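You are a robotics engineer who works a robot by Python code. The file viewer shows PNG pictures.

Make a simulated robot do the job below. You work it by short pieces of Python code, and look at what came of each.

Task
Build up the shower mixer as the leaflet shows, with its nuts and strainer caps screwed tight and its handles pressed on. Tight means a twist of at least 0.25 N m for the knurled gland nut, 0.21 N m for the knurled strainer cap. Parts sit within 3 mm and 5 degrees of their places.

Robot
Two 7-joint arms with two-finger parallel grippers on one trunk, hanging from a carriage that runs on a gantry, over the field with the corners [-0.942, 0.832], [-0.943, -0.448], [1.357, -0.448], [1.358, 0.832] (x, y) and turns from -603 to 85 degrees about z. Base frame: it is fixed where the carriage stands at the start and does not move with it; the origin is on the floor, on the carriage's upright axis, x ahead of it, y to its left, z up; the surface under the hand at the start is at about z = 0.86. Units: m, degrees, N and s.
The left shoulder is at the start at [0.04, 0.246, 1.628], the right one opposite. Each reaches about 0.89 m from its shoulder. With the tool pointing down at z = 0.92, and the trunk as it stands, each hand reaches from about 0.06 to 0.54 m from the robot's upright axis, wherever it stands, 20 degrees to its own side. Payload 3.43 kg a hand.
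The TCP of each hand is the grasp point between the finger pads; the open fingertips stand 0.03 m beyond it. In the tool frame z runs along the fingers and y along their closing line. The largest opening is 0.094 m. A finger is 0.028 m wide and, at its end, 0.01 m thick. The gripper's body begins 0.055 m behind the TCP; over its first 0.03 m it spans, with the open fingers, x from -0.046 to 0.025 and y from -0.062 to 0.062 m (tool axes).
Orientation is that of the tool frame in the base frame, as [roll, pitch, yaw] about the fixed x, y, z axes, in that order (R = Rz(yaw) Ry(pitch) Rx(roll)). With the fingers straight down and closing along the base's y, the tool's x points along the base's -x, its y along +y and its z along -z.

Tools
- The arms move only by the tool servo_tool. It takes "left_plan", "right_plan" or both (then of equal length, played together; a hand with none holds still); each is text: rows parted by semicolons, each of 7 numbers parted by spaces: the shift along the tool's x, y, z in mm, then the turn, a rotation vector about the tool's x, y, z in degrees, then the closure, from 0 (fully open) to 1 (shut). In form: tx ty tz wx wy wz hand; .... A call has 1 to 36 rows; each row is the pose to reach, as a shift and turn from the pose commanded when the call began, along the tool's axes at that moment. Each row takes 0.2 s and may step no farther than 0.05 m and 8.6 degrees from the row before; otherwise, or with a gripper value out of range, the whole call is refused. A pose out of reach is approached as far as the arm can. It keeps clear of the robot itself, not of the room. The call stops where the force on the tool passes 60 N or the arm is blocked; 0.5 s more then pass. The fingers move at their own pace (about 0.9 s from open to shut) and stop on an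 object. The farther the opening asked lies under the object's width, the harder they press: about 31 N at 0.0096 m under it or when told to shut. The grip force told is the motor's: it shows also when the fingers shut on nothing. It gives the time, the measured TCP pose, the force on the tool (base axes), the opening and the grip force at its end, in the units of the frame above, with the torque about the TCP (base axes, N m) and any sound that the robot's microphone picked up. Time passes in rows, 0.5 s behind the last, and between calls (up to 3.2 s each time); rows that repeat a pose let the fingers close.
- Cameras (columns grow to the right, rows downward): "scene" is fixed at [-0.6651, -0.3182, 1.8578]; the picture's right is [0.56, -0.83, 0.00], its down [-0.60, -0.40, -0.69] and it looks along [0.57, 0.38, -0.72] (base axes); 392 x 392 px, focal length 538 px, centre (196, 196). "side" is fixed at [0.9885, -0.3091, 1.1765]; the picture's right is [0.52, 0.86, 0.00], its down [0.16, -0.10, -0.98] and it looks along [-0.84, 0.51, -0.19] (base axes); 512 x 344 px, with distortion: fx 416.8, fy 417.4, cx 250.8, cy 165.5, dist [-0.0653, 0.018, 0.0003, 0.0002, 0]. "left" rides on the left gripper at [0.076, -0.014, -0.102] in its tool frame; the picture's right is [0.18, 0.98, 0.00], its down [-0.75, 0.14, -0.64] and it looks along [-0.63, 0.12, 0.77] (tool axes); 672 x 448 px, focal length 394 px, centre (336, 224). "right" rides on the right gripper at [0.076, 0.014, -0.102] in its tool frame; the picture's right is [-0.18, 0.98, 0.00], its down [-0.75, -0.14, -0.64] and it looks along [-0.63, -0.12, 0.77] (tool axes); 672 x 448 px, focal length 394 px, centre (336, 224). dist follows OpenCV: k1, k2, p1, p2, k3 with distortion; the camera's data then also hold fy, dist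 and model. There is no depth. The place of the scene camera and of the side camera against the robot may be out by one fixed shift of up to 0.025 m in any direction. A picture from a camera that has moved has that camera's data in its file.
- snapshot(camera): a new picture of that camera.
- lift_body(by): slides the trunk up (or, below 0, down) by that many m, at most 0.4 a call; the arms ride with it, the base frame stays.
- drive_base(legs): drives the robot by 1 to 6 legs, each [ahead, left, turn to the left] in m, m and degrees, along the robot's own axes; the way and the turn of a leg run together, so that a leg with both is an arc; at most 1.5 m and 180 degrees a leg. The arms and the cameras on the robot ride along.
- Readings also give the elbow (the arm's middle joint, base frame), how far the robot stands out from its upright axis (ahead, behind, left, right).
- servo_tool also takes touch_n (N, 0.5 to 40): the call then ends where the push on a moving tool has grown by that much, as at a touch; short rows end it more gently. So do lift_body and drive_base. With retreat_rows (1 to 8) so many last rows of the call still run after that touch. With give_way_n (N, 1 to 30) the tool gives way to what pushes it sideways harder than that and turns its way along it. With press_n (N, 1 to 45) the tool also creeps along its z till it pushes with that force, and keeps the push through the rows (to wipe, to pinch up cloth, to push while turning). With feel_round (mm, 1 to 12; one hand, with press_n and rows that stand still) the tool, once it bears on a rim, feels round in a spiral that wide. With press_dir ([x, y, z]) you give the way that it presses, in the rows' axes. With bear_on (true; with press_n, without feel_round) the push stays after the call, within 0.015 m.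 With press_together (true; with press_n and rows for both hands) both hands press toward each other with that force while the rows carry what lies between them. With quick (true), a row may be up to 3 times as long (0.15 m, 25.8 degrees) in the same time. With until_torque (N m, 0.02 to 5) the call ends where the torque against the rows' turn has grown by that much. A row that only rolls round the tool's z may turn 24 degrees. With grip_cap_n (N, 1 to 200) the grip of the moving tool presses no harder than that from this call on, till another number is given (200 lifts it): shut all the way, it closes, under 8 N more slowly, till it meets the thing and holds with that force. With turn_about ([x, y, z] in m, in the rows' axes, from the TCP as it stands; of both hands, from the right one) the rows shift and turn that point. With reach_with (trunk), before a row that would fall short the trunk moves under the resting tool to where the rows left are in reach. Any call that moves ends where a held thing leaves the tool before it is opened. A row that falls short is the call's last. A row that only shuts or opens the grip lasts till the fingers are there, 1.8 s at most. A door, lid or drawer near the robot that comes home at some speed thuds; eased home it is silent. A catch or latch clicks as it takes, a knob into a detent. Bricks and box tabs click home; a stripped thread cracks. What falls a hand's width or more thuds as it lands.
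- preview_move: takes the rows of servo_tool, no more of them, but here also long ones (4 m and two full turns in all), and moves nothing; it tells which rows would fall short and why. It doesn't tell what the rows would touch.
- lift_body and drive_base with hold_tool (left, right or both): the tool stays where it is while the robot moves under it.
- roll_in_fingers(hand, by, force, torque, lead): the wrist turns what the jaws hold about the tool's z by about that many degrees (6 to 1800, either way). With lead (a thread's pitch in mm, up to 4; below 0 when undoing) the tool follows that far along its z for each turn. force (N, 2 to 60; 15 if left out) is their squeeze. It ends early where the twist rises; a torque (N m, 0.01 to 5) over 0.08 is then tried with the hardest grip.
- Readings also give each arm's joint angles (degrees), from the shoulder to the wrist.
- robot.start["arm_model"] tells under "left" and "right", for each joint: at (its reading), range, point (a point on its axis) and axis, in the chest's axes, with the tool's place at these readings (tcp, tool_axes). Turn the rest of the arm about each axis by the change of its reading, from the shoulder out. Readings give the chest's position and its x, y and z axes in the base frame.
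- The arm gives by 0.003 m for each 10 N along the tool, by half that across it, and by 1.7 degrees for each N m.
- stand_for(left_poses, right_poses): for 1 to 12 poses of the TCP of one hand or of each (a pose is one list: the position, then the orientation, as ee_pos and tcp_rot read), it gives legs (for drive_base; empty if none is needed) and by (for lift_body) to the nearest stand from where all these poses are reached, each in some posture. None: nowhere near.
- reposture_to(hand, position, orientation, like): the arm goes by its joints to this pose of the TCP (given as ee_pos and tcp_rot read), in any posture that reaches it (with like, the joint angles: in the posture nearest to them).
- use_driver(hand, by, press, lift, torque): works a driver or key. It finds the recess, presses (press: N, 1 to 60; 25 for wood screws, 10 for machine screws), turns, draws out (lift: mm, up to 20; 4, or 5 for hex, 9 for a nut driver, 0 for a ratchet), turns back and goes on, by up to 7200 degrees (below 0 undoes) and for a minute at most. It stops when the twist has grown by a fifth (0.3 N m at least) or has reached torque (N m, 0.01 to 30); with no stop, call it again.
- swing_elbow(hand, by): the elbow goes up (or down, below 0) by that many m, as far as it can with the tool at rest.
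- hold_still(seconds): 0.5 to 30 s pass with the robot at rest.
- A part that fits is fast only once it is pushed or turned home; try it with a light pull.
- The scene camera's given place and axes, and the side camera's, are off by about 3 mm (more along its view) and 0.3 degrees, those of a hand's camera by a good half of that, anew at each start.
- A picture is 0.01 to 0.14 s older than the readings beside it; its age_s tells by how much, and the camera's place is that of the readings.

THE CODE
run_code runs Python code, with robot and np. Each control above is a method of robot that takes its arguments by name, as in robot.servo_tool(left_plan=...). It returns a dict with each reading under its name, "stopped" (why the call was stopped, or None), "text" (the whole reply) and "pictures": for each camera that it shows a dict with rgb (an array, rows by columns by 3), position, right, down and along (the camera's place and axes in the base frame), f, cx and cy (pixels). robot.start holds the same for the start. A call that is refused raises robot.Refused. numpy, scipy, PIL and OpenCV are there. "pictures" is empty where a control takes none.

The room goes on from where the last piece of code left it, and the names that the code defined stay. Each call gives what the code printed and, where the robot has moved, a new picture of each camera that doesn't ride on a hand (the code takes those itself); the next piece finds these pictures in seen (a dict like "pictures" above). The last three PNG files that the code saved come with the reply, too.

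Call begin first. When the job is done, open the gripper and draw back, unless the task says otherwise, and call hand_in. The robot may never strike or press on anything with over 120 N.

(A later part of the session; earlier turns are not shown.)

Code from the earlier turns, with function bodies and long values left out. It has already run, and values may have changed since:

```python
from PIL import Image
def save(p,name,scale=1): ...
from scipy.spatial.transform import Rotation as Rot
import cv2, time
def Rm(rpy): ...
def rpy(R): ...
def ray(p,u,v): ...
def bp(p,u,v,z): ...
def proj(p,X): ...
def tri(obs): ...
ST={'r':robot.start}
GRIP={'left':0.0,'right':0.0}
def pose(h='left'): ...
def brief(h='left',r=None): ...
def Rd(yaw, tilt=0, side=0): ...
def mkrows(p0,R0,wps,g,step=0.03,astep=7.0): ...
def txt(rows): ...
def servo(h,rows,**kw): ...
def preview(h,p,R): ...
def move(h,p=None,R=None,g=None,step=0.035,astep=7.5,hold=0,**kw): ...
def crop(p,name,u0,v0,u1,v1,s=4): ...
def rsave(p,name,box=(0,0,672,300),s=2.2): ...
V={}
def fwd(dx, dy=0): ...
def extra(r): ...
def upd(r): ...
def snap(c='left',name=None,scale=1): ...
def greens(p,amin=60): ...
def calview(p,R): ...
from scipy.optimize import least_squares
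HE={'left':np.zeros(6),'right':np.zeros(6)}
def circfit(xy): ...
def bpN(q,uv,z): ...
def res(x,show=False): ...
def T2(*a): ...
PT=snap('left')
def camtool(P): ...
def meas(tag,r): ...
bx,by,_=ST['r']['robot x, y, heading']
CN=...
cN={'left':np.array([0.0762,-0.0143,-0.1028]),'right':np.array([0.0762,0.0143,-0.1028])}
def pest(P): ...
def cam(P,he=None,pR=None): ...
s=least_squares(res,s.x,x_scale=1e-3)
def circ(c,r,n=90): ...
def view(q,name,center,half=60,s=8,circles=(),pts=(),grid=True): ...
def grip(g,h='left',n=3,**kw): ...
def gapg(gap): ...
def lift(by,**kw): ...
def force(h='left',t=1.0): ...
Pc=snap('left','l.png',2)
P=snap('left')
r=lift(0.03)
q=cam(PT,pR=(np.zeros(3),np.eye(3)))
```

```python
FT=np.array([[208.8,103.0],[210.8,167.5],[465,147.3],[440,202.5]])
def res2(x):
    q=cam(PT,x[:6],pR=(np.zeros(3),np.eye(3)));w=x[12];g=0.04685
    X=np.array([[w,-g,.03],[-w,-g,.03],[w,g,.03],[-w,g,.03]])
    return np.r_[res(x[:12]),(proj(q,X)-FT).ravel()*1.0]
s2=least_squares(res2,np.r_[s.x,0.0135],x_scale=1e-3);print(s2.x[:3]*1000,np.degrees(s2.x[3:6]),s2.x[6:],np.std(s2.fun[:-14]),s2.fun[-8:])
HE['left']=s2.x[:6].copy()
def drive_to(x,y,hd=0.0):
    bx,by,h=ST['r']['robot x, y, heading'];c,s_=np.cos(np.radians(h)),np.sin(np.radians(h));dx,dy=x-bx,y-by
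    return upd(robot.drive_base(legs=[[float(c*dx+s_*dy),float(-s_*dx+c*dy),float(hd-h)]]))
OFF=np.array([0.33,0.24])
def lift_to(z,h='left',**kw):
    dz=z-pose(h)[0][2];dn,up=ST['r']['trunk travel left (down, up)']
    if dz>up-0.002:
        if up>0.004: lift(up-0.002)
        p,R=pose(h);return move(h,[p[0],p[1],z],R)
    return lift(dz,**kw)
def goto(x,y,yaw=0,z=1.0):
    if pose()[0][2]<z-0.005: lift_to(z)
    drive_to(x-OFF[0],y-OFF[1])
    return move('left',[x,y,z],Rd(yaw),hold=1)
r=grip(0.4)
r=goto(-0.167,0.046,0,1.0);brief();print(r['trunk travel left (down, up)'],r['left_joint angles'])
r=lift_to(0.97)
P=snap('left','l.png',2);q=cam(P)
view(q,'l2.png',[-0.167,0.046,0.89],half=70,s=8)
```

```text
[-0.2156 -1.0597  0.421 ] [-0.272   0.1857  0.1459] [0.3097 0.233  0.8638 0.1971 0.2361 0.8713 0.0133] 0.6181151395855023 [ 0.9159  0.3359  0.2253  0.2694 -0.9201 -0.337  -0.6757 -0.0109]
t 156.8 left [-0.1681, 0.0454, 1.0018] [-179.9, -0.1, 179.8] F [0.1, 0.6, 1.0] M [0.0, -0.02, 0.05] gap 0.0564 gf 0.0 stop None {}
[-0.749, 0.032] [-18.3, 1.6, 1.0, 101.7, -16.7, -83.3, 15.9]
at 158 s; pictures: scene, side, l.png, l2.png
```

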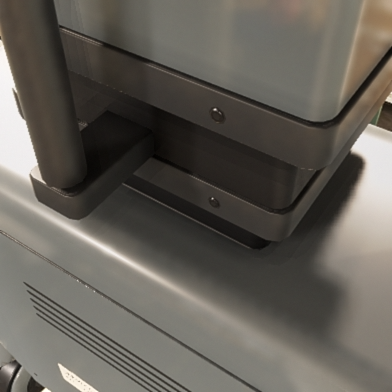

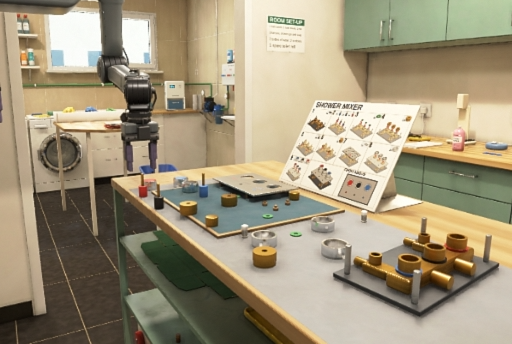

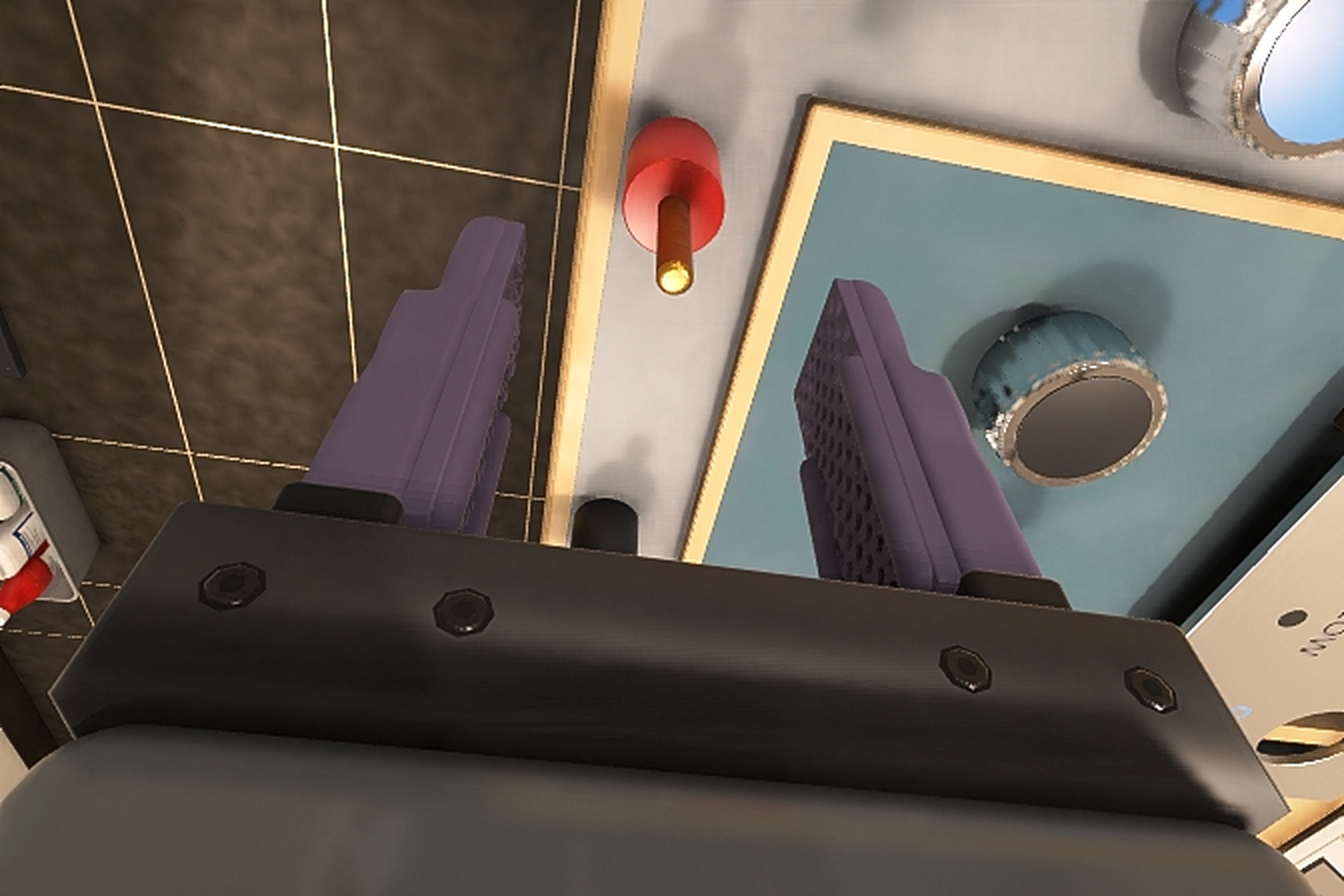

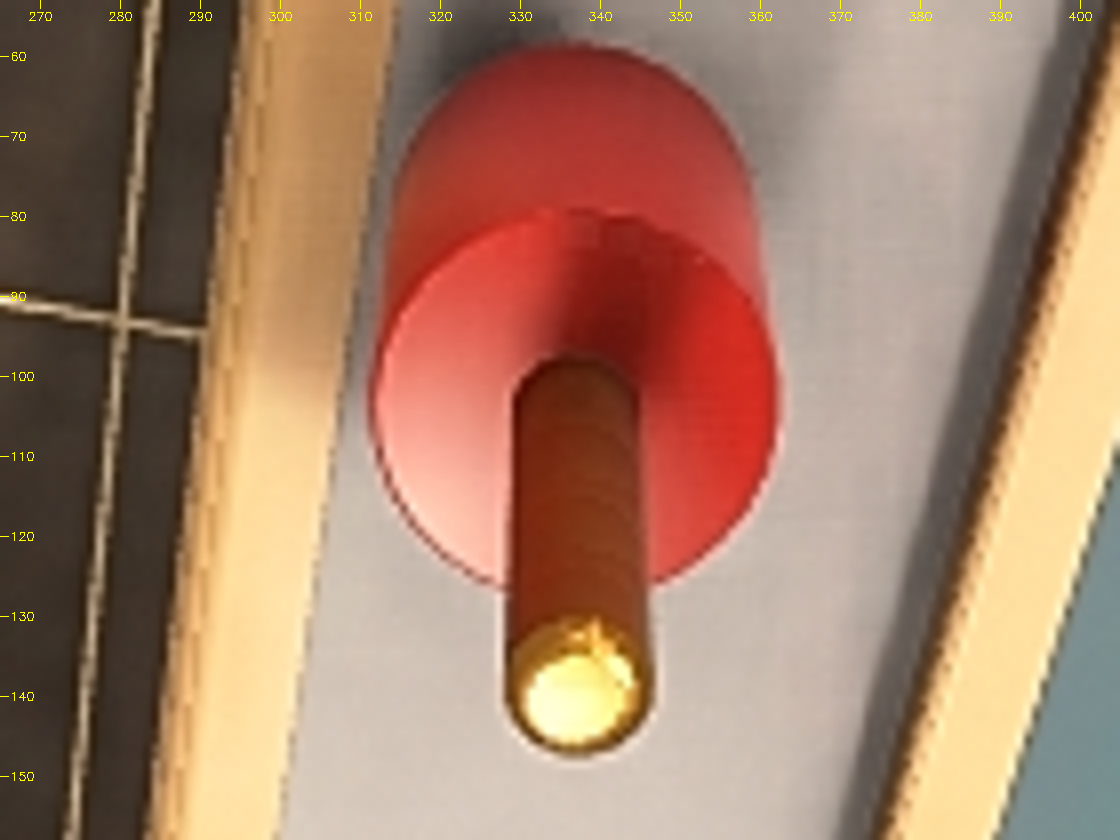

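```python
from scipy.ndimage import map_coordinates, gaussian_filter
def edges(q,c,r,arcs=((0,360),),srch=3.0,n=120,thr=6,sig=0.6):
    im=np.stack([gaussian_filter(q['rgb'][...,k].astype(float),sig) for k in range(3)],-1)
    # angles measured from the direction toward the camera
    d=np.array(q['position'])[:2]-np.array(c)[:2];a0=np.arctan2(d[1],d[0])
    a=np.concatenate([np.radians(np.arange(lo,hi,360/n)) for lo,hi in arcs])+a0
    X=np.array(c)+np.c_[r*np.cos(a),r*np.sin(a),0*a];T=np.c_[-np.sin(a),np.cos(a),0*a]*1e-4
    uv=proj(q,X);t=proj(q,X+T)-uv;t/=np.linalg.norm(t,axis=1)[:,None];nn=np.c_[t[:,1],-t[:,0]]
    ss=np.arange(-srch-0.5,srch+0.51,0.125)
    S=uv[:,None,:]+ss[None,:,None]*nn[:,None,:]
    prof=np.stack([map_coordinates(im[...,k],[S[...,1]-0.5,S[...,0]-0.5],order=3,mode='nearest') for k in range(3)],-1)
    g=np.linalg.norm(prof[:,8:]-prof[:,:-8],axis=2);s2_=ss[4:-4]
    i=g.argmax(1);ok=(g.max(1)>thr)&(i>0)&(i<len(s2_)-1)
    return (uv+s2_[i][:,None]*nn)[ok]
def fitc(q,c,r,arcs=((0,360),),free=True,srch=(4,2.5,1.5),**kw):
    c=np.array(c,float)
    for sr in srch:
        E=edges(q,c,r,arcs,sr,**kw);xy=bpN(q,E,c[2])[:,:2]
        f=lambda x:(np.linalg.norm(xy-x[:2],axis=1)-(x[2] if free else r))*1000
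        so=least_squares(f,np.r_[c[:2],r] if free else c[:2],loss='cauchy',f_scale=0.15,x_scale=1e-3)
        c[:2]=so.x[:2]
        if free: r=so.x[2]
    return c,r,float(np.median(abs(so.fun))),len(E)
c0=bp(q,337,103,0.886);print(c0)
b=fitc(q,np.r_[bp(q,337,80,0.86)[:2],0.86],0.0115,arcs=((-80,80),));print('bottom',b)
for z in (0.884,0.886,0.888):
    t=fitc(q,bp(q,337,103,z),0.0115,arcs=((-155,155),));print('top',t)
for z in (0.914,0.916,0.918,0.92):
    st=fitc(q,bp(q,337.5,139,z),0.0036,arcs=((90,270),),srch=(2,1.5));print('stem',st)
view(q,'l2.png',c0,half=70,s=8,circles=[b[:2],t[:2],st[:2]])
print(q['p'])
```

```text
[-0.1668  0.0466  0.886 ]
bottom (array([-0.1675,  0.0464,  0.86  ]), np.float64(0.012358697754469673), 0.04801824878470067, 54)
top (array([-0.1652,  0.0471,  0.884 ]), np.float64(0.012497215849203058), 0.06505972332185306, 101)
top (array([-0.1661,  0.047 ,  0.886 ]), np.float64(0.012362296485484744), 0.0630511542130674, 101)
top (array([-0.1669,  0.0468,  0.888 ]), np.float64(0.012231031332760172), 0.06316376360492731, 101)
stem (array([-0.162,  0.048,  0.914]), np.float64(0.0036505659335931773), 0.06747678060335052, 60)
stem (array([-0.163 ,  0.0478,  0.916 ]), np.float64(0.003598403629167992), 0.06844851004361631, 60)
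stem (array([-0.1641,  0.0476,  0.918 ]), np.float64(0.0035586249224537916), 0.06604480450164295, 60)
stem (array([-0.1651,  0.0474,  0.92  ]), np.float64(0.0035206007974050604), 0.062036098840060394, 59)
[-0.1678  0.0454  0.9705]
at 158 s; pictures: l2.png
```

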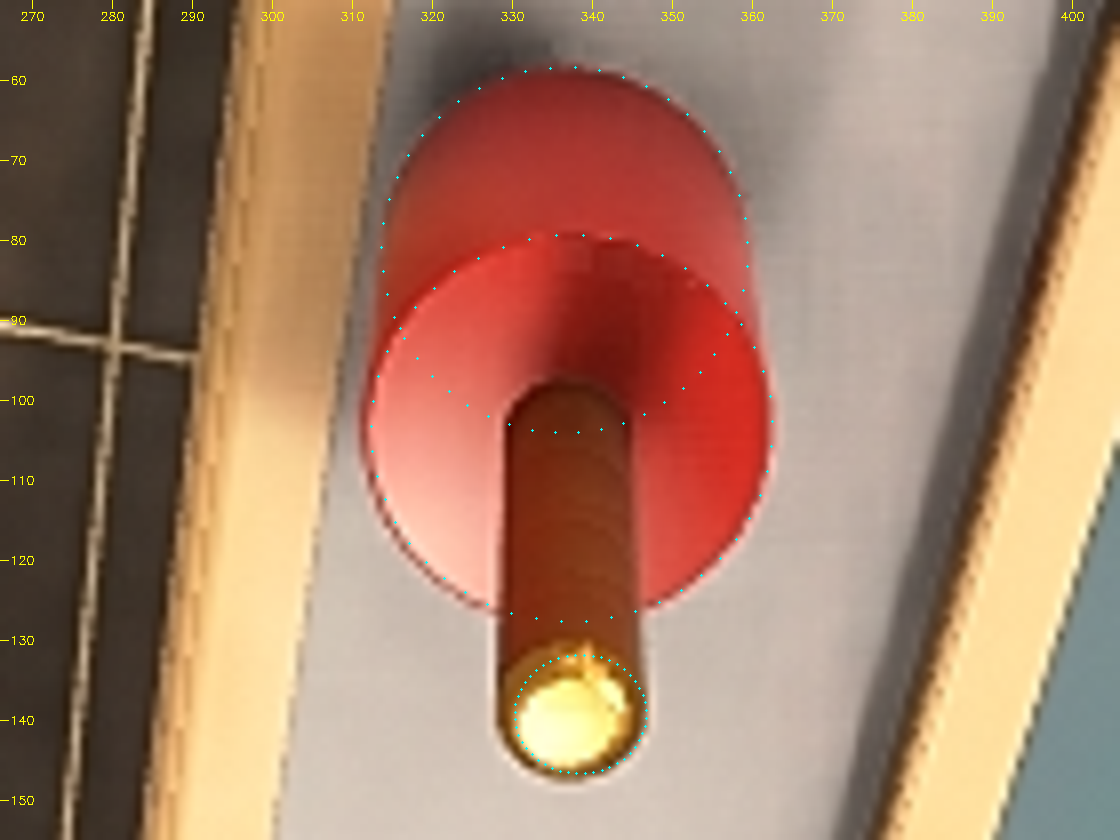

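```python
def shift(d,h='left',n=1,**kw):
    p,R=pose(h);t=R.T@np.array(d,float)*1000
    k=max(1,int(np.ceil(np.linalg.norm(t)/30)))
    rows=[list(t*(i+1)/k)+[0,0,0,GRIP[h]] for i in range(k)]
    return servo(h,rows+[rows[-1]]*n,**kw)
def align(errfn,tol=0.5,tries=14,h='left',maxe=0.012,verbose=True):
    hist=[];cum=np.zeros(2);log=[]
    for i in range(tries):
        q=cam(snap(h));e=np.array(errfn(q))[:2];log.append((e*1000).round(1).tolist())
        if np.linalg.norm(e)>maxe: print('ALIGN: large error',e);raise RuntimeError('align')
        if np.linalg.norm(e)*1000<tol*(1+0.04*i): break
        hist.append(cum+e)
        want=np.mean(hist[-4:],0);d=want-cum
        if np.linalg.norm(d)<0.00045: d=d/max(np.linalg.norm(d),1e-6)*0.00045
        shift([d[0],d[1],0],h);cum+=d
    if verbose: print('align',log)
    return q,e
def level(yaw,h='left',tol=0.25):
    for i in range(4):
        p,R=pose(h);rv=np.degrees(Rot.from_matrix(R.T@Rd(yaw)).as_rotvec())
        if np.linalg.norm(rv[:2])<tol and abs(rv[2])<1: break
        servo(h,[[0,0,0]+list(rv)+[GRIP[h]]]*2)
OBJ={}
def cartfn(key,z0):
    def f(q):
        c=OBJ[key]
        t=fitc(q,[c[0],c[1],z0+0.0295],0.0122,arcs=((-150,150),),srch=(6,3,1.5));OBJ[key]=t[0][:2]
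        return t[0][:2]-q['p'][:2]
    return f
OBJ['redc']=np.array([-0.1675,0.0464])
grip(gapg(0.035))
q,e=align(cartfn('redc',0.86),0.6)
r=lift(0.9235-q['p'][2],touch_n=4);brief()
P=snap('left');q=cam(P);view(q,'l.png',[*OBJ['redc'],0.89],half=70,s=8,circles=[([*OBJ['redc'],0.8895],0.0122)])
r=grip(1.0,n=2,grip_cap_n=20);brief()
r=lift(0.03);brief();print(force())
P=snap('left');q=cam(P);view(q,'l2.png',q['p']+[0,0,-0.035],half=70,s=8,circles=[(q['p']+[0,0,-0.0635],0.0122)])
```

```text
align [[0.5, 1.2], [0.4, -0.3]]
t 162.8 left [-0.1669, 0.0459, 0.9241] [-179.9, -0.1, 179.8] F [-0.7, -0.3, 0.0] M [-0.01, -0.02, -0.02] gap 0.0351 gf 0.1 stop None {}
t 164.8 left [-0.1669, 0.0464, 0.9238] [-179.9, -0.1, 179.8] F [1.3, -0.4, -0.8] M [0.03, 0.03, 0.01] gap 0.0072 gf 24.9 stop None {}
t 165.8 left [-0.166, 0.0459, 0.9536] [-179.9, -0.1, 179.8] F [0.1, -0.1, 0.1] M [0.01, 0.04, 0.03] gap 0.0072 gf 24.9 stop None {}
(array([-0.3,  1.1, -0.3]), array([ 0.  , -0.04,  0.  ]))
at 167 s; pictures: scene, side, l.png, l2.png
```

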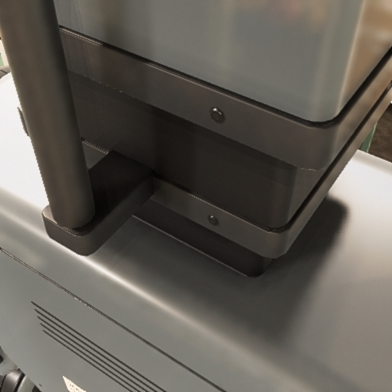

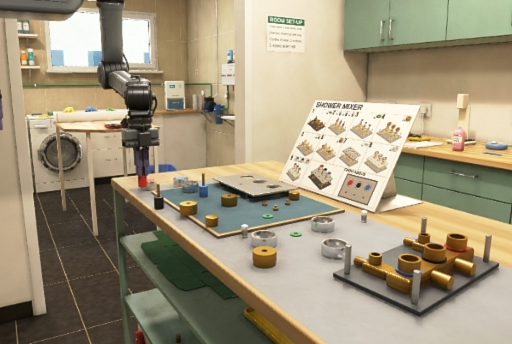

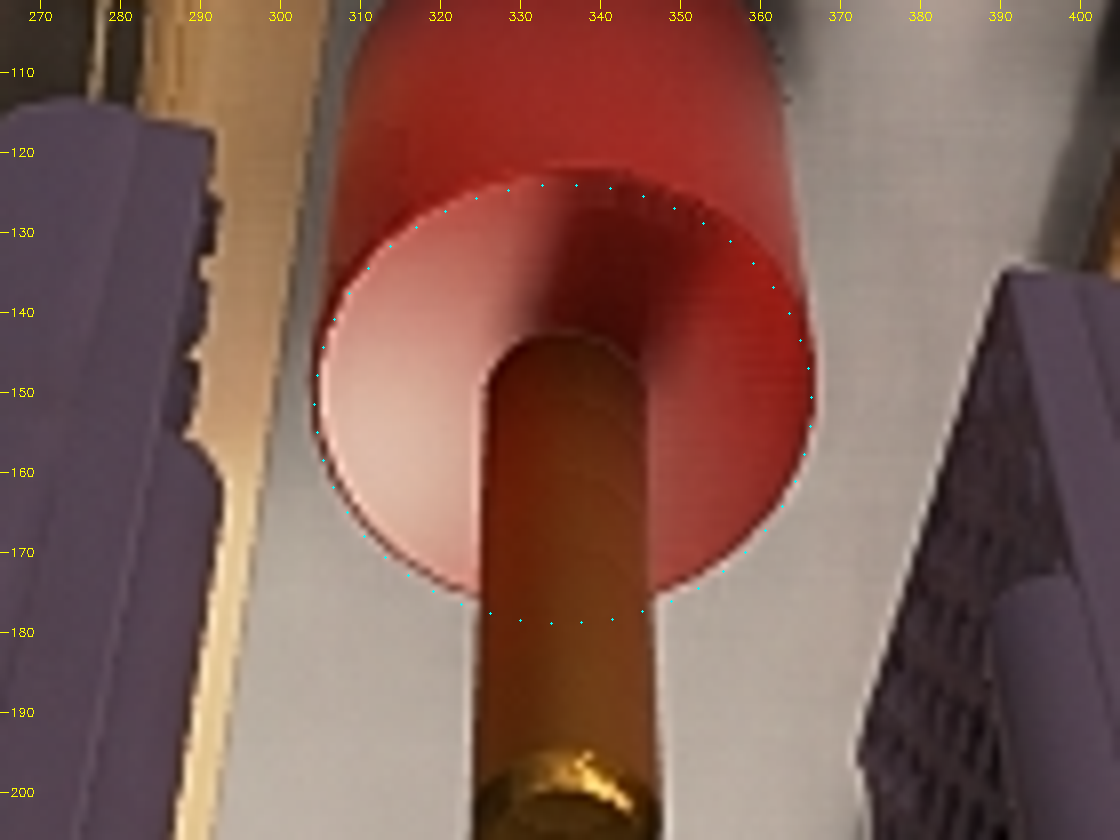

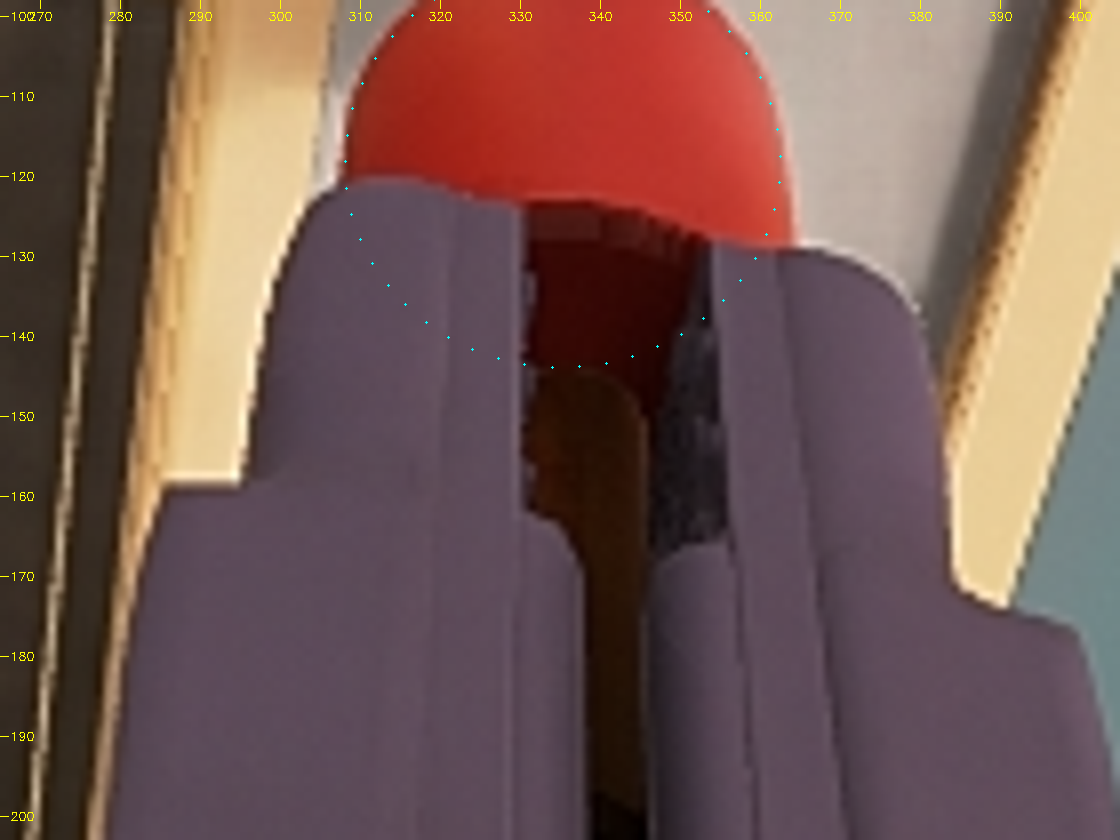

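```python
def camT(P): return cam(P,pR=(np.zeros(3),Rd(0)))
def held_world(q,hv): return q['p']+q['R']@Rd(0).T@np.array(hv)
hb=fitc(camT(P),[0,0,-0.0638],0.0122,arcs=((-85,85),));print(hb)
hb=fitc(camT(P),[0,0,-0.0638],0.0122,arcs=((-85,85),),free=False);print(hb)
HELD=hb[0]
YB=6.2
r=lift_to(1.03)
r=goto(0.545,0.372,YB,1.03);brief()
r=lift_to(0.995)
P=snap('left','l.png',2);q=cam(P);V['s1']=P
view(q,'l2.png',[0.5888,0.3773,0.912],half=70,s=8,circles=[([0.5888,0.3773,0.912],0.013),([0.5888,0.3773,0.912],0.0175)])
```

```text
(array([ 0.    ,  0.0001, -0.0638]), np.float64(0.01231503694479818), 0.011544733340012464, 57)
(array([-0.0001,  0.0001, -0.0638]), 0.0122, 0.05148520636586232, 57)
t 173.9 left [0.5441, 0.372, 1.0315] [180.0, -0.3, -173.7] F [-1.1, -0.2, -0.3] M [-0.03, 0.01, 0.04] gap 0.0072 gf 24.8 stop None {}
at 175 s; pictures: scene, side, l.png, l2.png
```

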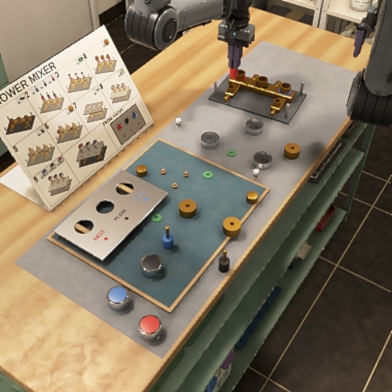

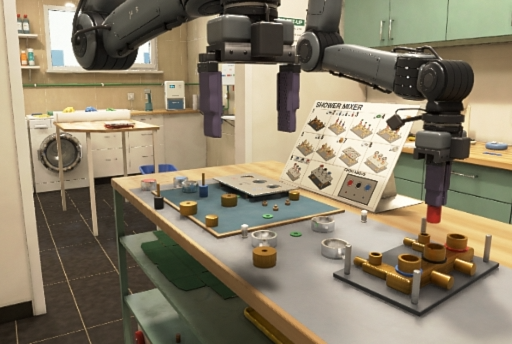

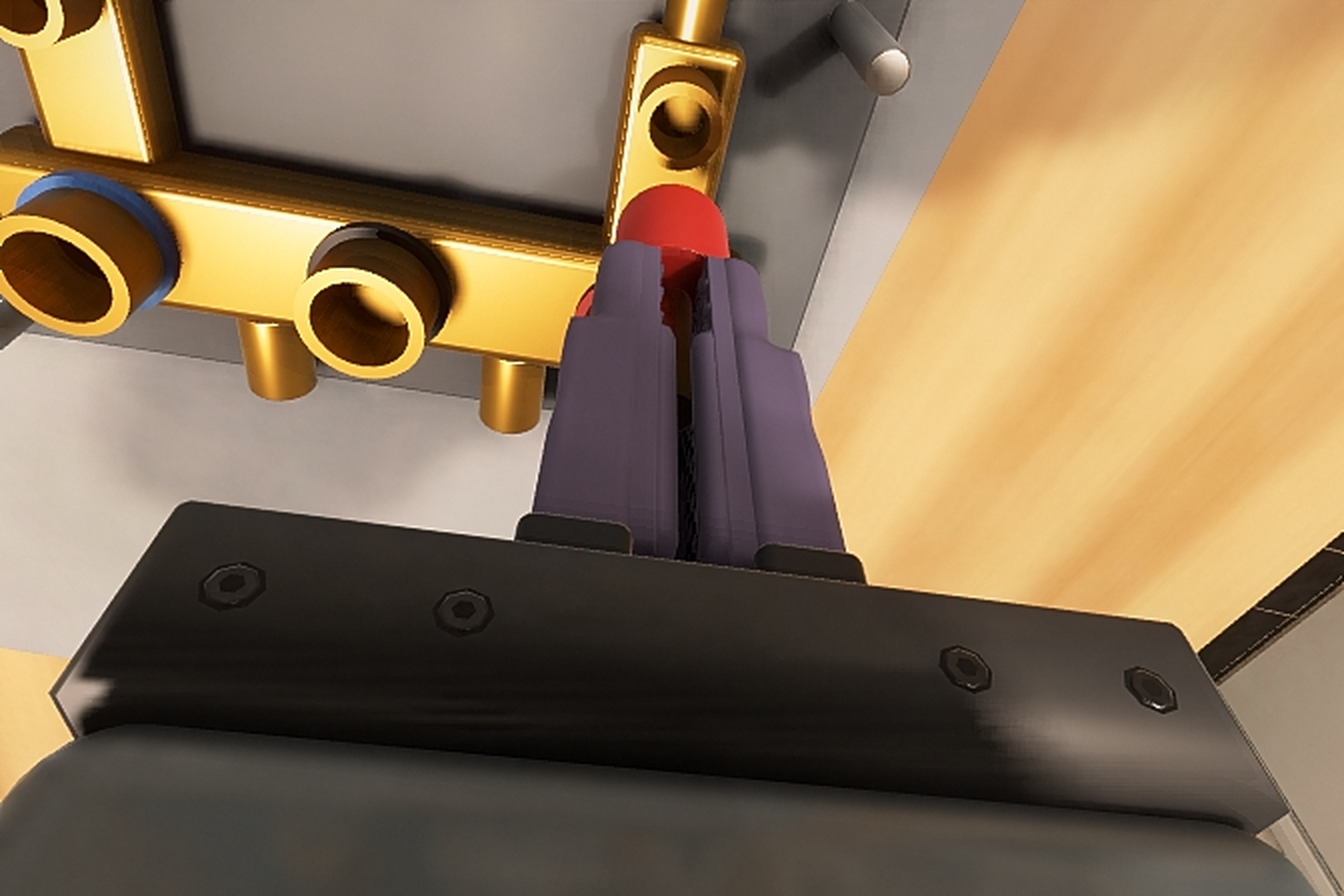

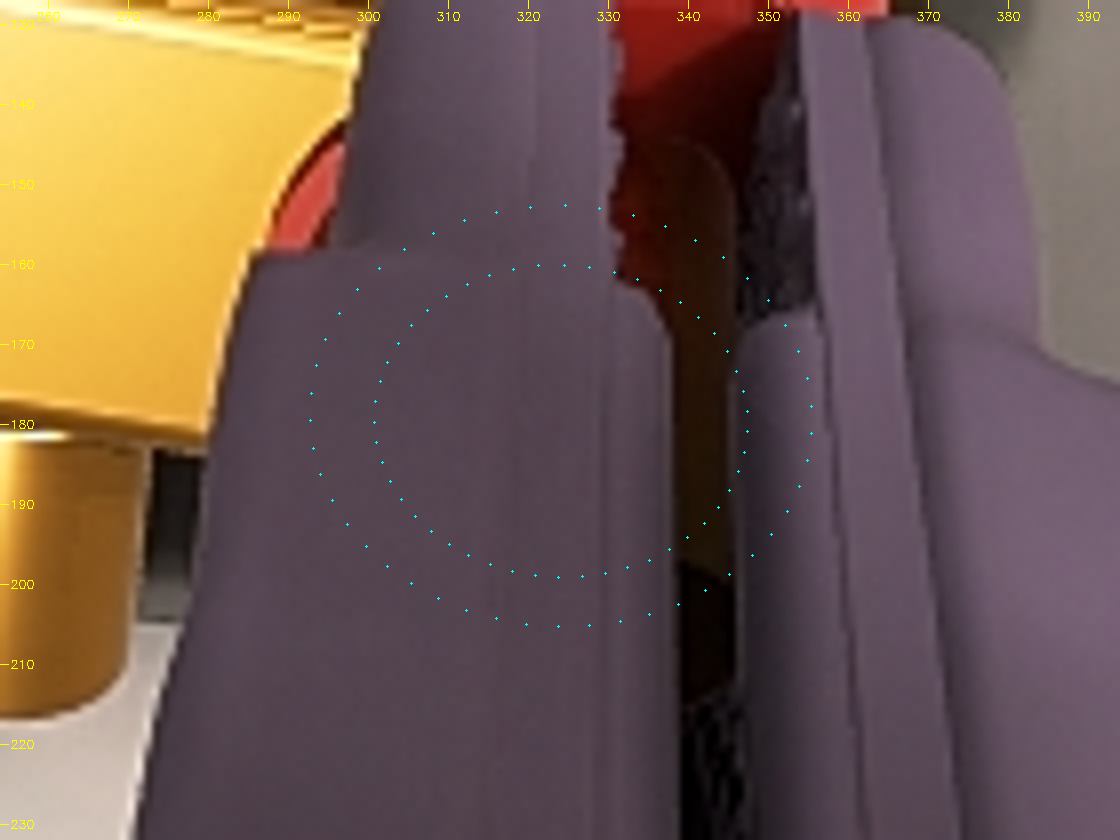

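```python
BV=[V['s1']]
for p in [(0.56,0.335,0.995),(0.615,0.34,0.995),(0.57,0.26,0.995),(0.62,0.265,1.0),(0.53,0.29,1.0)]:
    move('left',p,Rd(YB),hold=2);BV.append(snap('left'))
SOCK={'red':np.array([0.5888,0.3773]),'black':np.array([0.5971,0.3015]),'blue':np.array([0.6052,0.2266])}
PORT={'R':np.array([0.5278,0.3695]),'B':np.array([0.5445,0.2204])}
ims=[]
for i,P in enumerate(BV):
    q=cam(P);im=np.array(Image.fromarray(P['rgb'][:300]).resize((1344,600),Image.BICUBIC))
    for k,c in SOCK.items():
        for rr in (0.013,0.0175):
            for a in proj(q,circ([*c,0.912],rr,36))*2: cv2.circle(im,(int(a[0]),int(a[1])),1,(0,255,255),-1)
    for k,c in PORT.items():
        for rr in (0.0075,0.0105):
            for a in proj(q,circ([*c,0.901],rr,24))*2: cv2.circle(im,(int(a[0]),int(a[1])),1,(0,255,255),-1)
    ims.append(im)
for j,n in enumerate(['l.png','l2.png','l3.png']): Image.fromarray(np.vstack(ims[2*j:2*j+2])).save(n)
```

```text
at 180 s; pictures: scene, side, l.png, l2.png, l3.png
```

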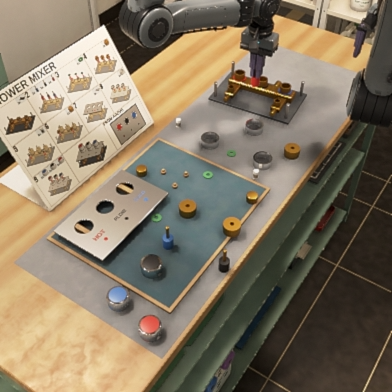

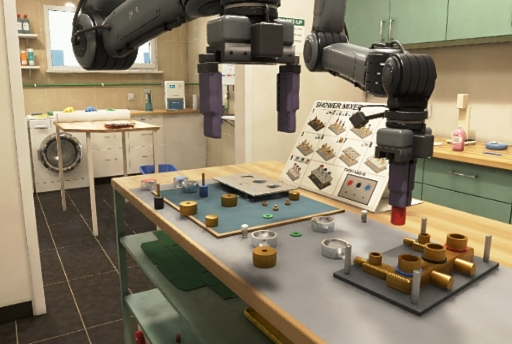

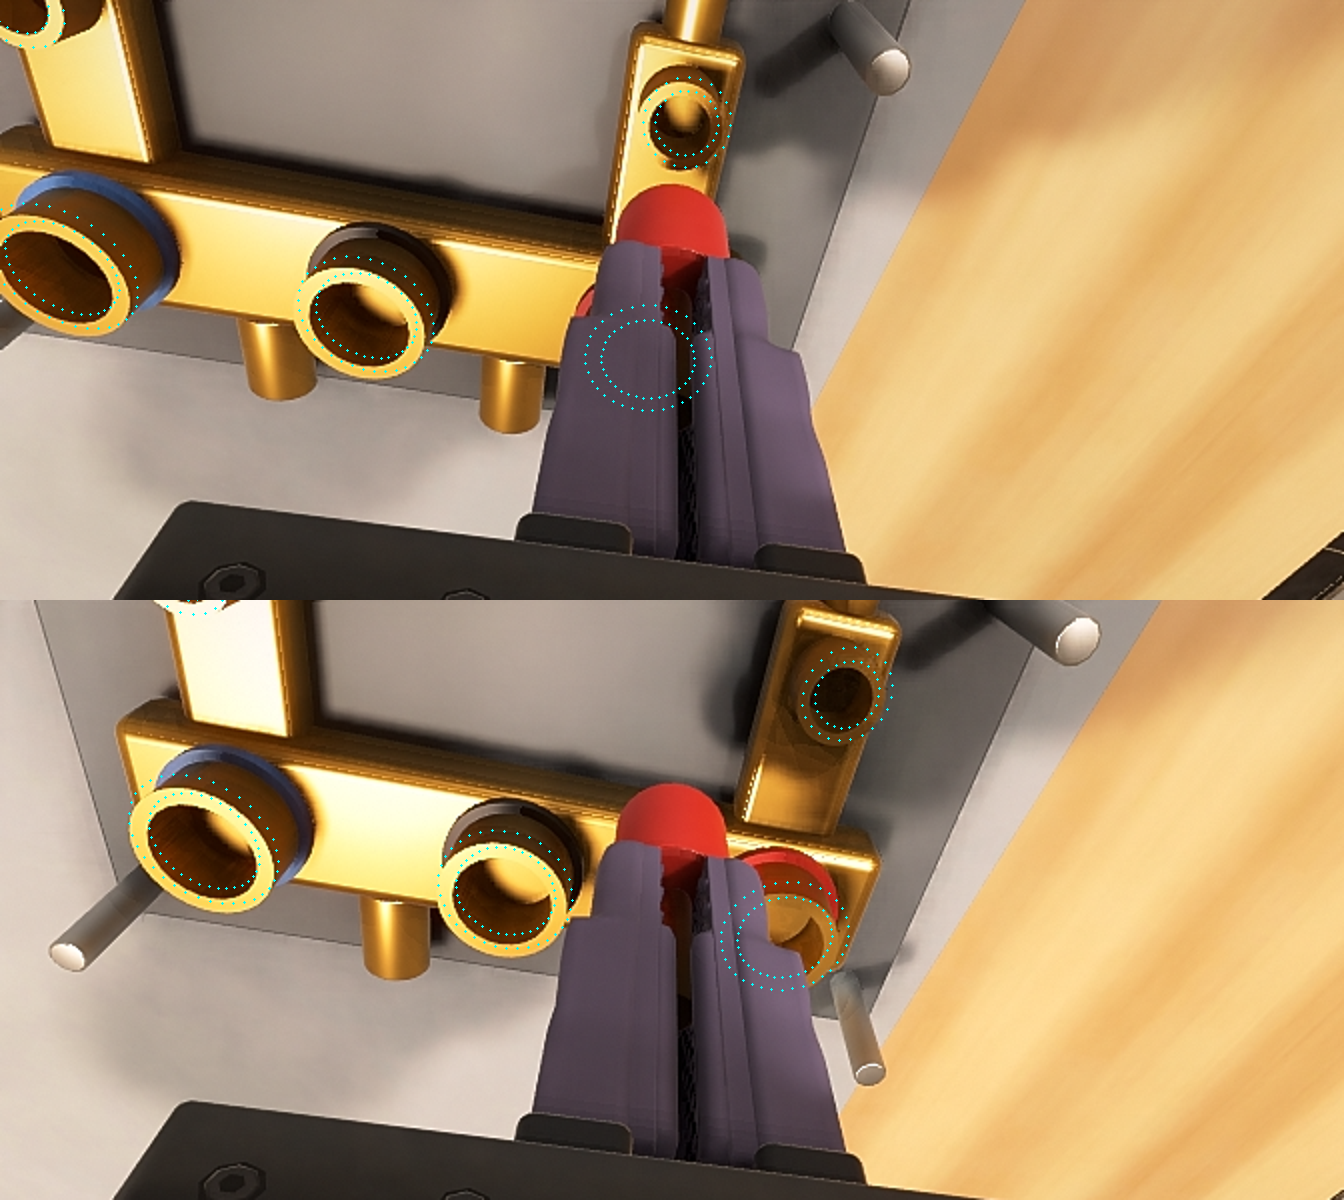

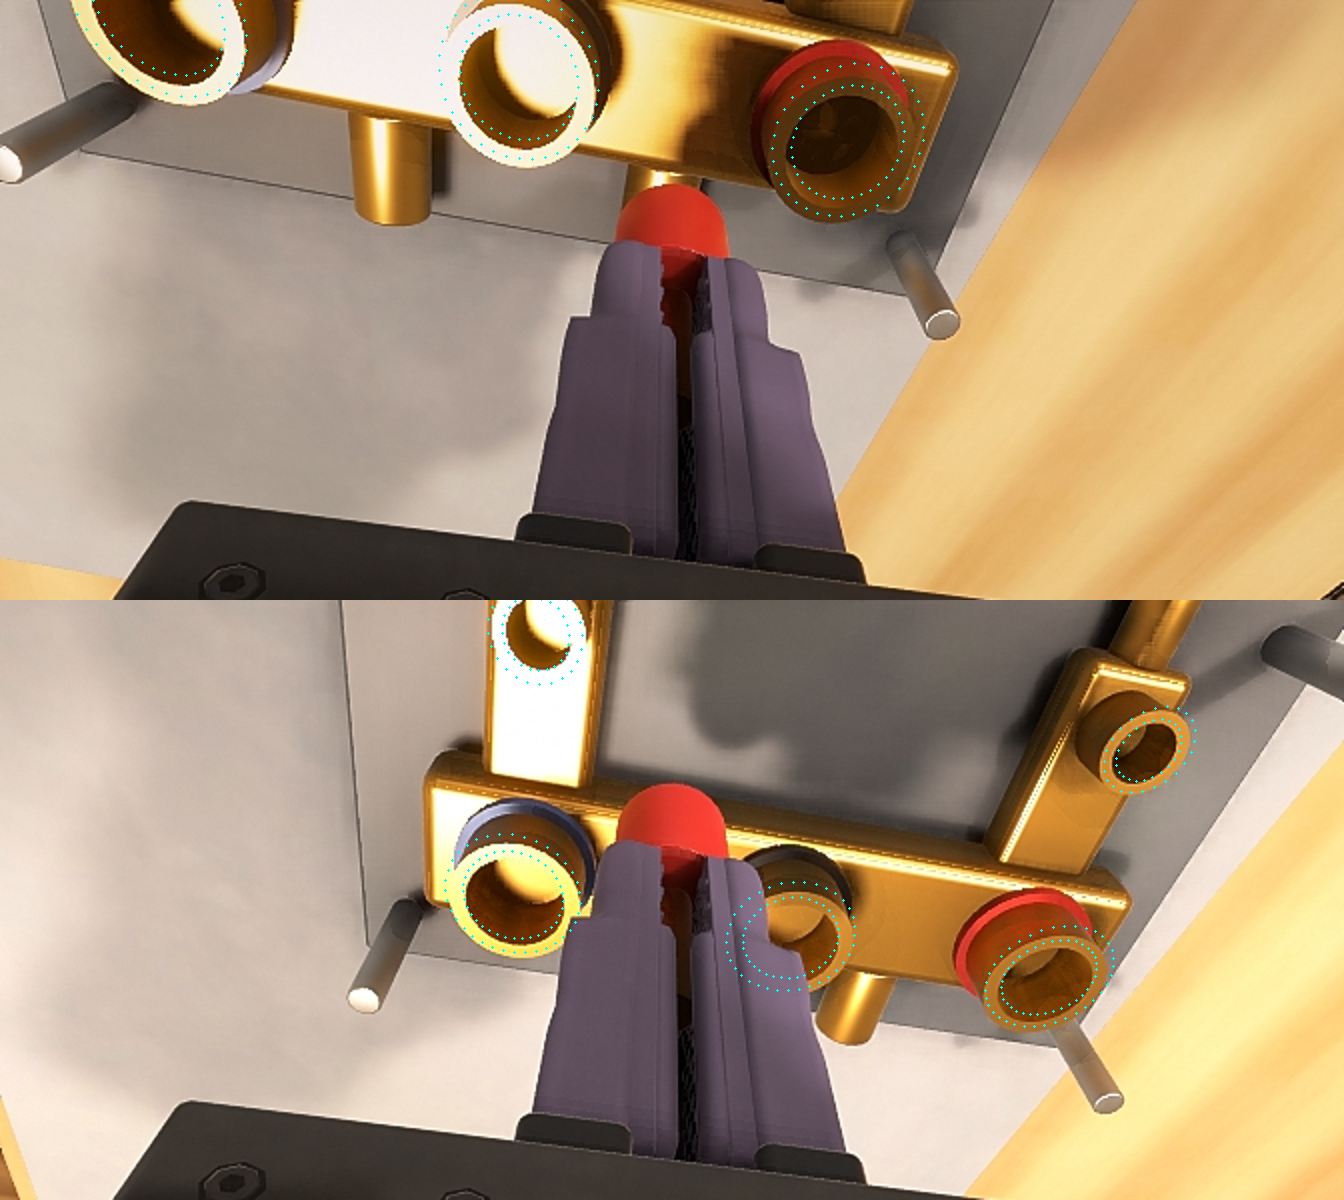

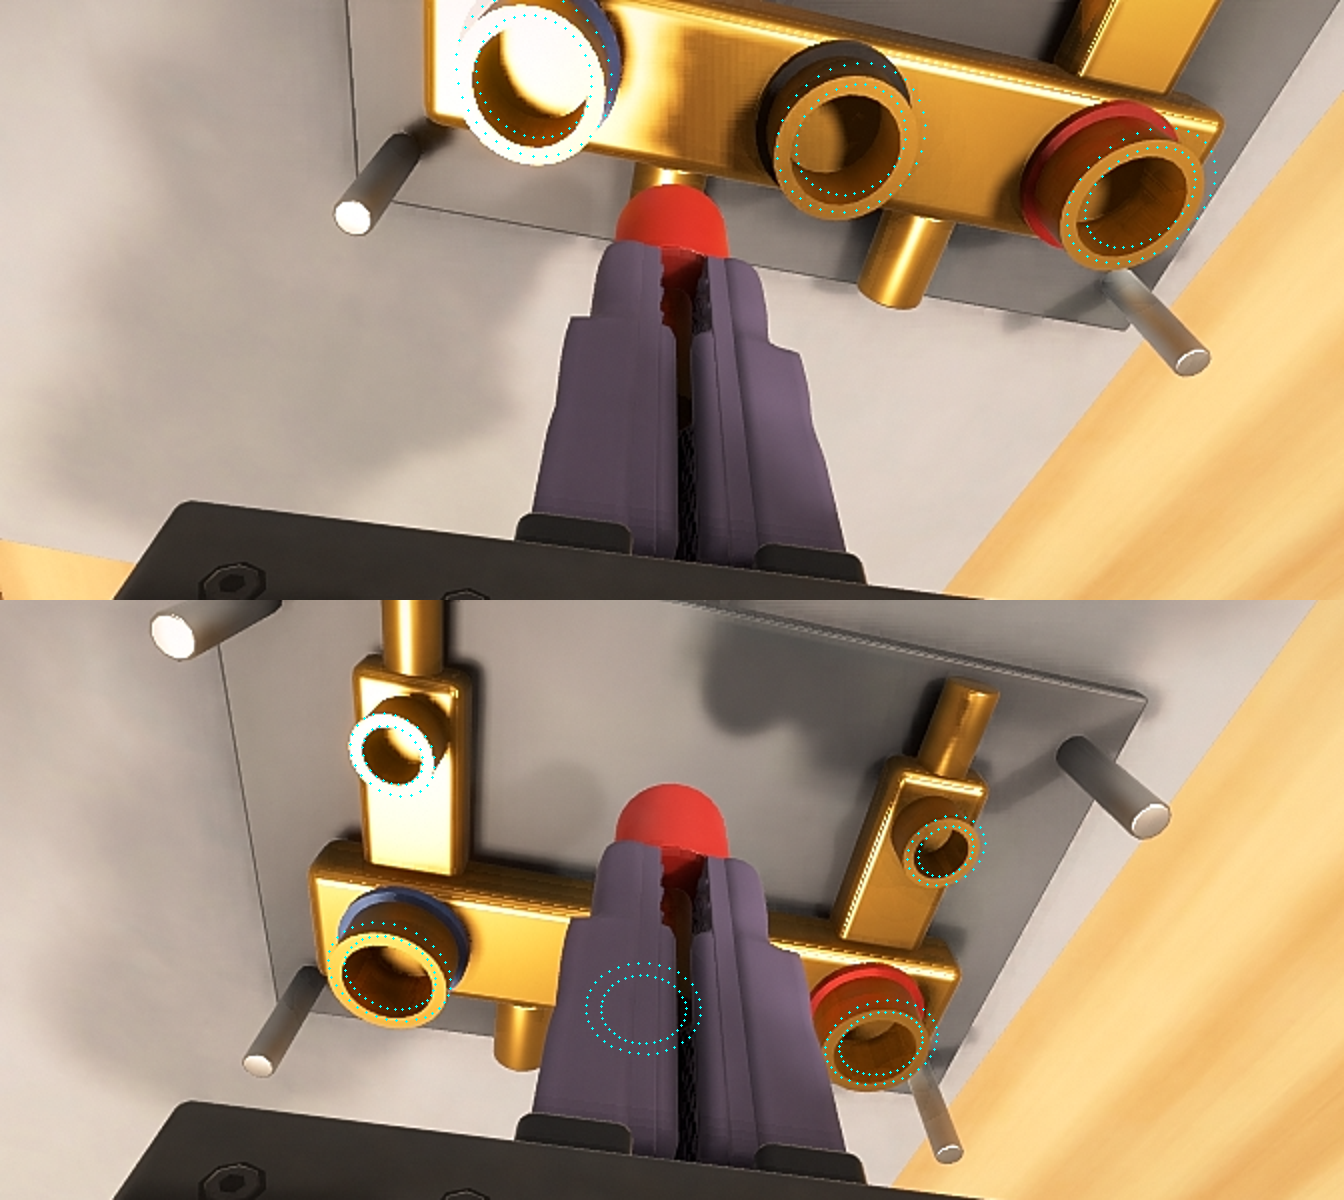

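```python
def occl(P,gap,held=()):
    q=camT(P);m=np.zeros((448,672),np.uint8)
    def hull(X):
        cv2.fillConvexPoly(m,cv2.convexHull(proj(q,X).astype(np.float32)).astype(np.int32),1)
    for sg in(1,-1):
        hull(np.array([[x,sg*(gap/2+y),z] for x in(-.0145,.0145) for y in(-.001,.011) for z in(-.031,0.04)]))
        hull(np.array([[x,sg*(gap/2+y),z] for x in(-.017,.017) for y in(-.003,.017) for z in(-.006,0.05)]))
    for c,r_,hh in held: hull(np.r_[circ(c,r_,24),circ(np.array(c)+[0,0,hh],r_,24)])
    cv2.fillConvexPoly(m,np.array([[0,238],[672,316],[672,448],[0,448]]),1)
    m=cv2.dilate(m,np.ones((7,7),np.uint8));m[:3]=1;m[:,:3]=1;m[:,-3:]=1
    return m
def vis(m,uv):
    u=np.floor(uv[:,0]).astype(int);v=np.floor(uv[:,1]).astype(int)
    ok=(u>=0)&(u<672)&(v>=0)&(v<448);o=np.zeros(len(uv),bool);o[ok]=m[v[ok],u[ok]]==0;return o
BP=dict(x=0.5995,y=0.3012,yaw=6.2,pitch=0.075,zs=0.912,ri=0.0128,ro=0.0173,pu=-0.0612,zp=0.901,pi=0.0072,po=0.0102,fu=0.035,nu=-0.0875,pv=0.113,zt=0.920,rt=0.004)
def bw(B,u,v,z):
    a=np.radians(B['yaw']);return np.array([B['x']+u*np.cos(a)-v*np.sin(a),B['y']+u*np.sin(a)+v*np.cos(a),z])
VV={'red':1,'black':0,'blue':-1}
def sock(k,z=None,B=None):
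    B=B or BP;return bw(B,0,VV[k]*B['pitch'],B['zs'] if z is None else z)
def port(k,z=None,B=None):
    B=B or BP;return bw(B,B['pu'],VV[k]*B['pitch'],B['zp'] if z is None else z)
FULL=((0,360),)
def bodymodel(B,socks=('red','black','blue'),ports=('red','blue')):
    M=[]
    for k in socks: M+=[(sock(k,B=B),B['ri'],FULL),(sock(k,B=B),B['ro'],FULL)]
    for k in ports: M+=[(port(k,B=B),B['pi'],FULL),(port(k,B=B),B['po'],FULL)]
    for u in(B['fu'],B['nu']):
        for sv in(1,-1): M.append((bw(B,u,sv*B['pv'],B['zt']),B['rt'],((95,265),)))
    return M
def moved(q,d):
    q2=dict(q);q2['position']=q['position']+d[:3];q2['p']=q['p']+d[:3]
    if len(d)>3:
        dR=Rot.from_rotvec(d[3:6]).as_matrix()
        q2['position']=q2['p']+dR@(q['position']-q['p'])
        for k in('right','down','along','R'): q2[k]=dR@q[k]
    return q2
def coarse(q,M,m,rng=0.005,st=0.0005):
    im=np.stack([gaussian_filter(q['rgb'][...,k].astype(float),1.0) for k in range(3)],-1)
    gy,gx=np.gradient(im,axis=(0,1));Xs=[];Ts=[]
    for c,r_,arcs in M:
        d=np.array(q['position'])[:2]-np.array(c)[:2];a0=np.arctan2(d[1],d[0])
        a=np.concatenate([np.radians(np.arange(lo,hi,np.degrees(0.0012/r_))) for lo,hi in arcs])+a0
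        Xs.append(c+np.c_[r_*np.cos(a),r_*np.sin(a),0*a]);Ts.append(np.c_[-np.sin(a),np.cos(a),0*a]*1e-4)
    X=np.vstack(Xs);T=np.vstack(Ts);uv=proj(q,X);ok=vis(m,uv);X=X[ok];t=proj(q,X+T[ok])-uv[ok];t/=np.linalg.norm(t,axis=1)[:,None]
    best=(-1,None)
    for dx in np.arange(-rng,rng+1e-9,st):
        for dy in np.arange(-rng,rng+1e-9,st):
            uv=proj(q,X-[dx,dy,0]);u=np.clip(uv[:,0].astype(int),0,671);v=np.clip(uv[:,1].astype(int),0,447)
            sc=np.sqrt(np.linalg.norm(gx[v,u]*t[:,1:2]-gy[v,u]*t[:,0:1],axis=1)).mean()
            if sc>best[0]: best=(sc,np.array([dx,dy,0.]))
    return best[1]
def getE(q,M,m,sr):
    out=[]
    for c,r_,arcs in M:
        if not vis(m,proj(q,circ(c,r_,16))).any(): out.append(np.zeros((0,2)));continue
        E=edges(q,c,r_,arcs,sr,n=int(max(30,2*np.pi*r_/0.0009)),thr=8);out.append(E[vis(m,E)] if len(E) else E)
    return out
def eres(q,M,Es): return np.concatenate([(np.linalg.norm(bpN(q,E,c[2])[:,:2]-c[:2],axis=1)-r_)*1000 for (c,r_,_),E in zip(M,Es) if len(E)])
def rob(r_,s_=0.2): return np.sign(r_)*np.sqrt(np.log1p((r_/s_)**2))*0.35
SIG=np.r_[[0.0005]*3,[np.radians(0.12)]*3]
MK=occl(BV[0],0.0072,[(HELD,0.0125,0.03)])
Q=[cam(P) for P in BV];Ds=np.zeros((len(Q),6))
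for i,q in enumerate(Q): Ds[i,:3]=coarse(q,bodymodel(BP),MK);print(Ds[i,:3]*1000)
keys=list(BP)
for sr in(3,2,1.5):
    EE=[getE(moved(q,d),bodymodel(BP),MK,sr) for q,d in zip(Q,Ds)]
    def f(x):
        B=dict(zip(keys,x[:len(keys)]));D=x[len(keys):].reshape(-1,6);M=bodymodel(B)
        return np.concatenate([rob(eres(moved(q,d),M,Es)) for q,d,Es in zip(Q,D,EE)]+[(D/SIG).ravel()])
    so=least_squares(f,np.r_[[BP[k] for k in keys],Ds.ravel()],x_scale='jac',max_nfev=30)
    BP=dict(zip(keys,so.x[:len(keys)]));Ds=so.x[len(keys):].reshape(-1,6)
print({k:round(float(v),4) for k,v in BP.items()});print(Ds[:,:3]*1000,np.degrees(Ds[:,3:]))
print([np.median(abs(eres(moved(q,d),bodymodel(BP),Es))).round(3) for q,d,Es in zip(Q,Ds,EE)])
def overlay(q,M,name,s_=2,box=(0,0,672,300)):
    im=np.array(Image.fromarray(q['rgb']).crop(box).resize(((box[2]-box[0])*s_,(box[3]-box[1])*s_),Image.BICUBIC))
    for c,r_,_ in M:
        for a in (proj(q,circ(c,r_,36))-box[:2])*s_:
            if abs(a).max()<1e4: cv2.circle(im,(int(a[0]),int(a[1])),1,(0,255,255),-1)
    if name: Image.fromarray(im).save(name)
    return im
Image.fromarray(np.vstack([overlay(moved(Q[i],Ds[i]),bodymodel(BP),None) for i in(1,4)])).save('l.png')
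```

```text
[-1.   1.5  0. ]
[-1.   0.5  0. ]
[-0. -0.  0.]
[ 0.5 -1.   0. ]
[-0. -0.  0.]
[-1.   0.5  0. ]
{'x': 0.5986, 'y': 0.3011, 'yaw': 6.0899, 'pitch': 0.0747, 'zs': 0.9144, 'ri': 0.0129, 'ro': 0.017, 'pu': -0.0602, 'zp': 0.9005, 'pi': 0.0064, 'po': 0.0089, 'fu': 0.0364, 'nu': -0.0867, 'pv': 0.1142, 'zt': 0.919, 'rt': 0.0043}
[[-0.1938  0.5559  0.0216]
 [-0.1962 -0.1537  0.0319]
 [ 0.0049 -0.6444  0.092 ]
 [ 0.3305 -0.5899  0.5469]
 [-0.2992  0.6239 -0.2436]
 [ 0.3553  0.2096 -0.4477]] [[ 0.0154  0.0448  0.0438]
 [ 0.0048  0.0868 -0.0281]
 [-0.0614  0.0211 -0.023 ]
 [-0.1052 -0.0808  0.0619]
 [-0.0645  0.0315 -0.0421]
 [-0.0242  0.0703 -0.0225]]
[np.float64(0.074), np.float64(0.078), np.float64(0.078), np.float64(0.086), np.float64(0.064), np.float64(0.093)]
at 180 s; pictures: l.png
```

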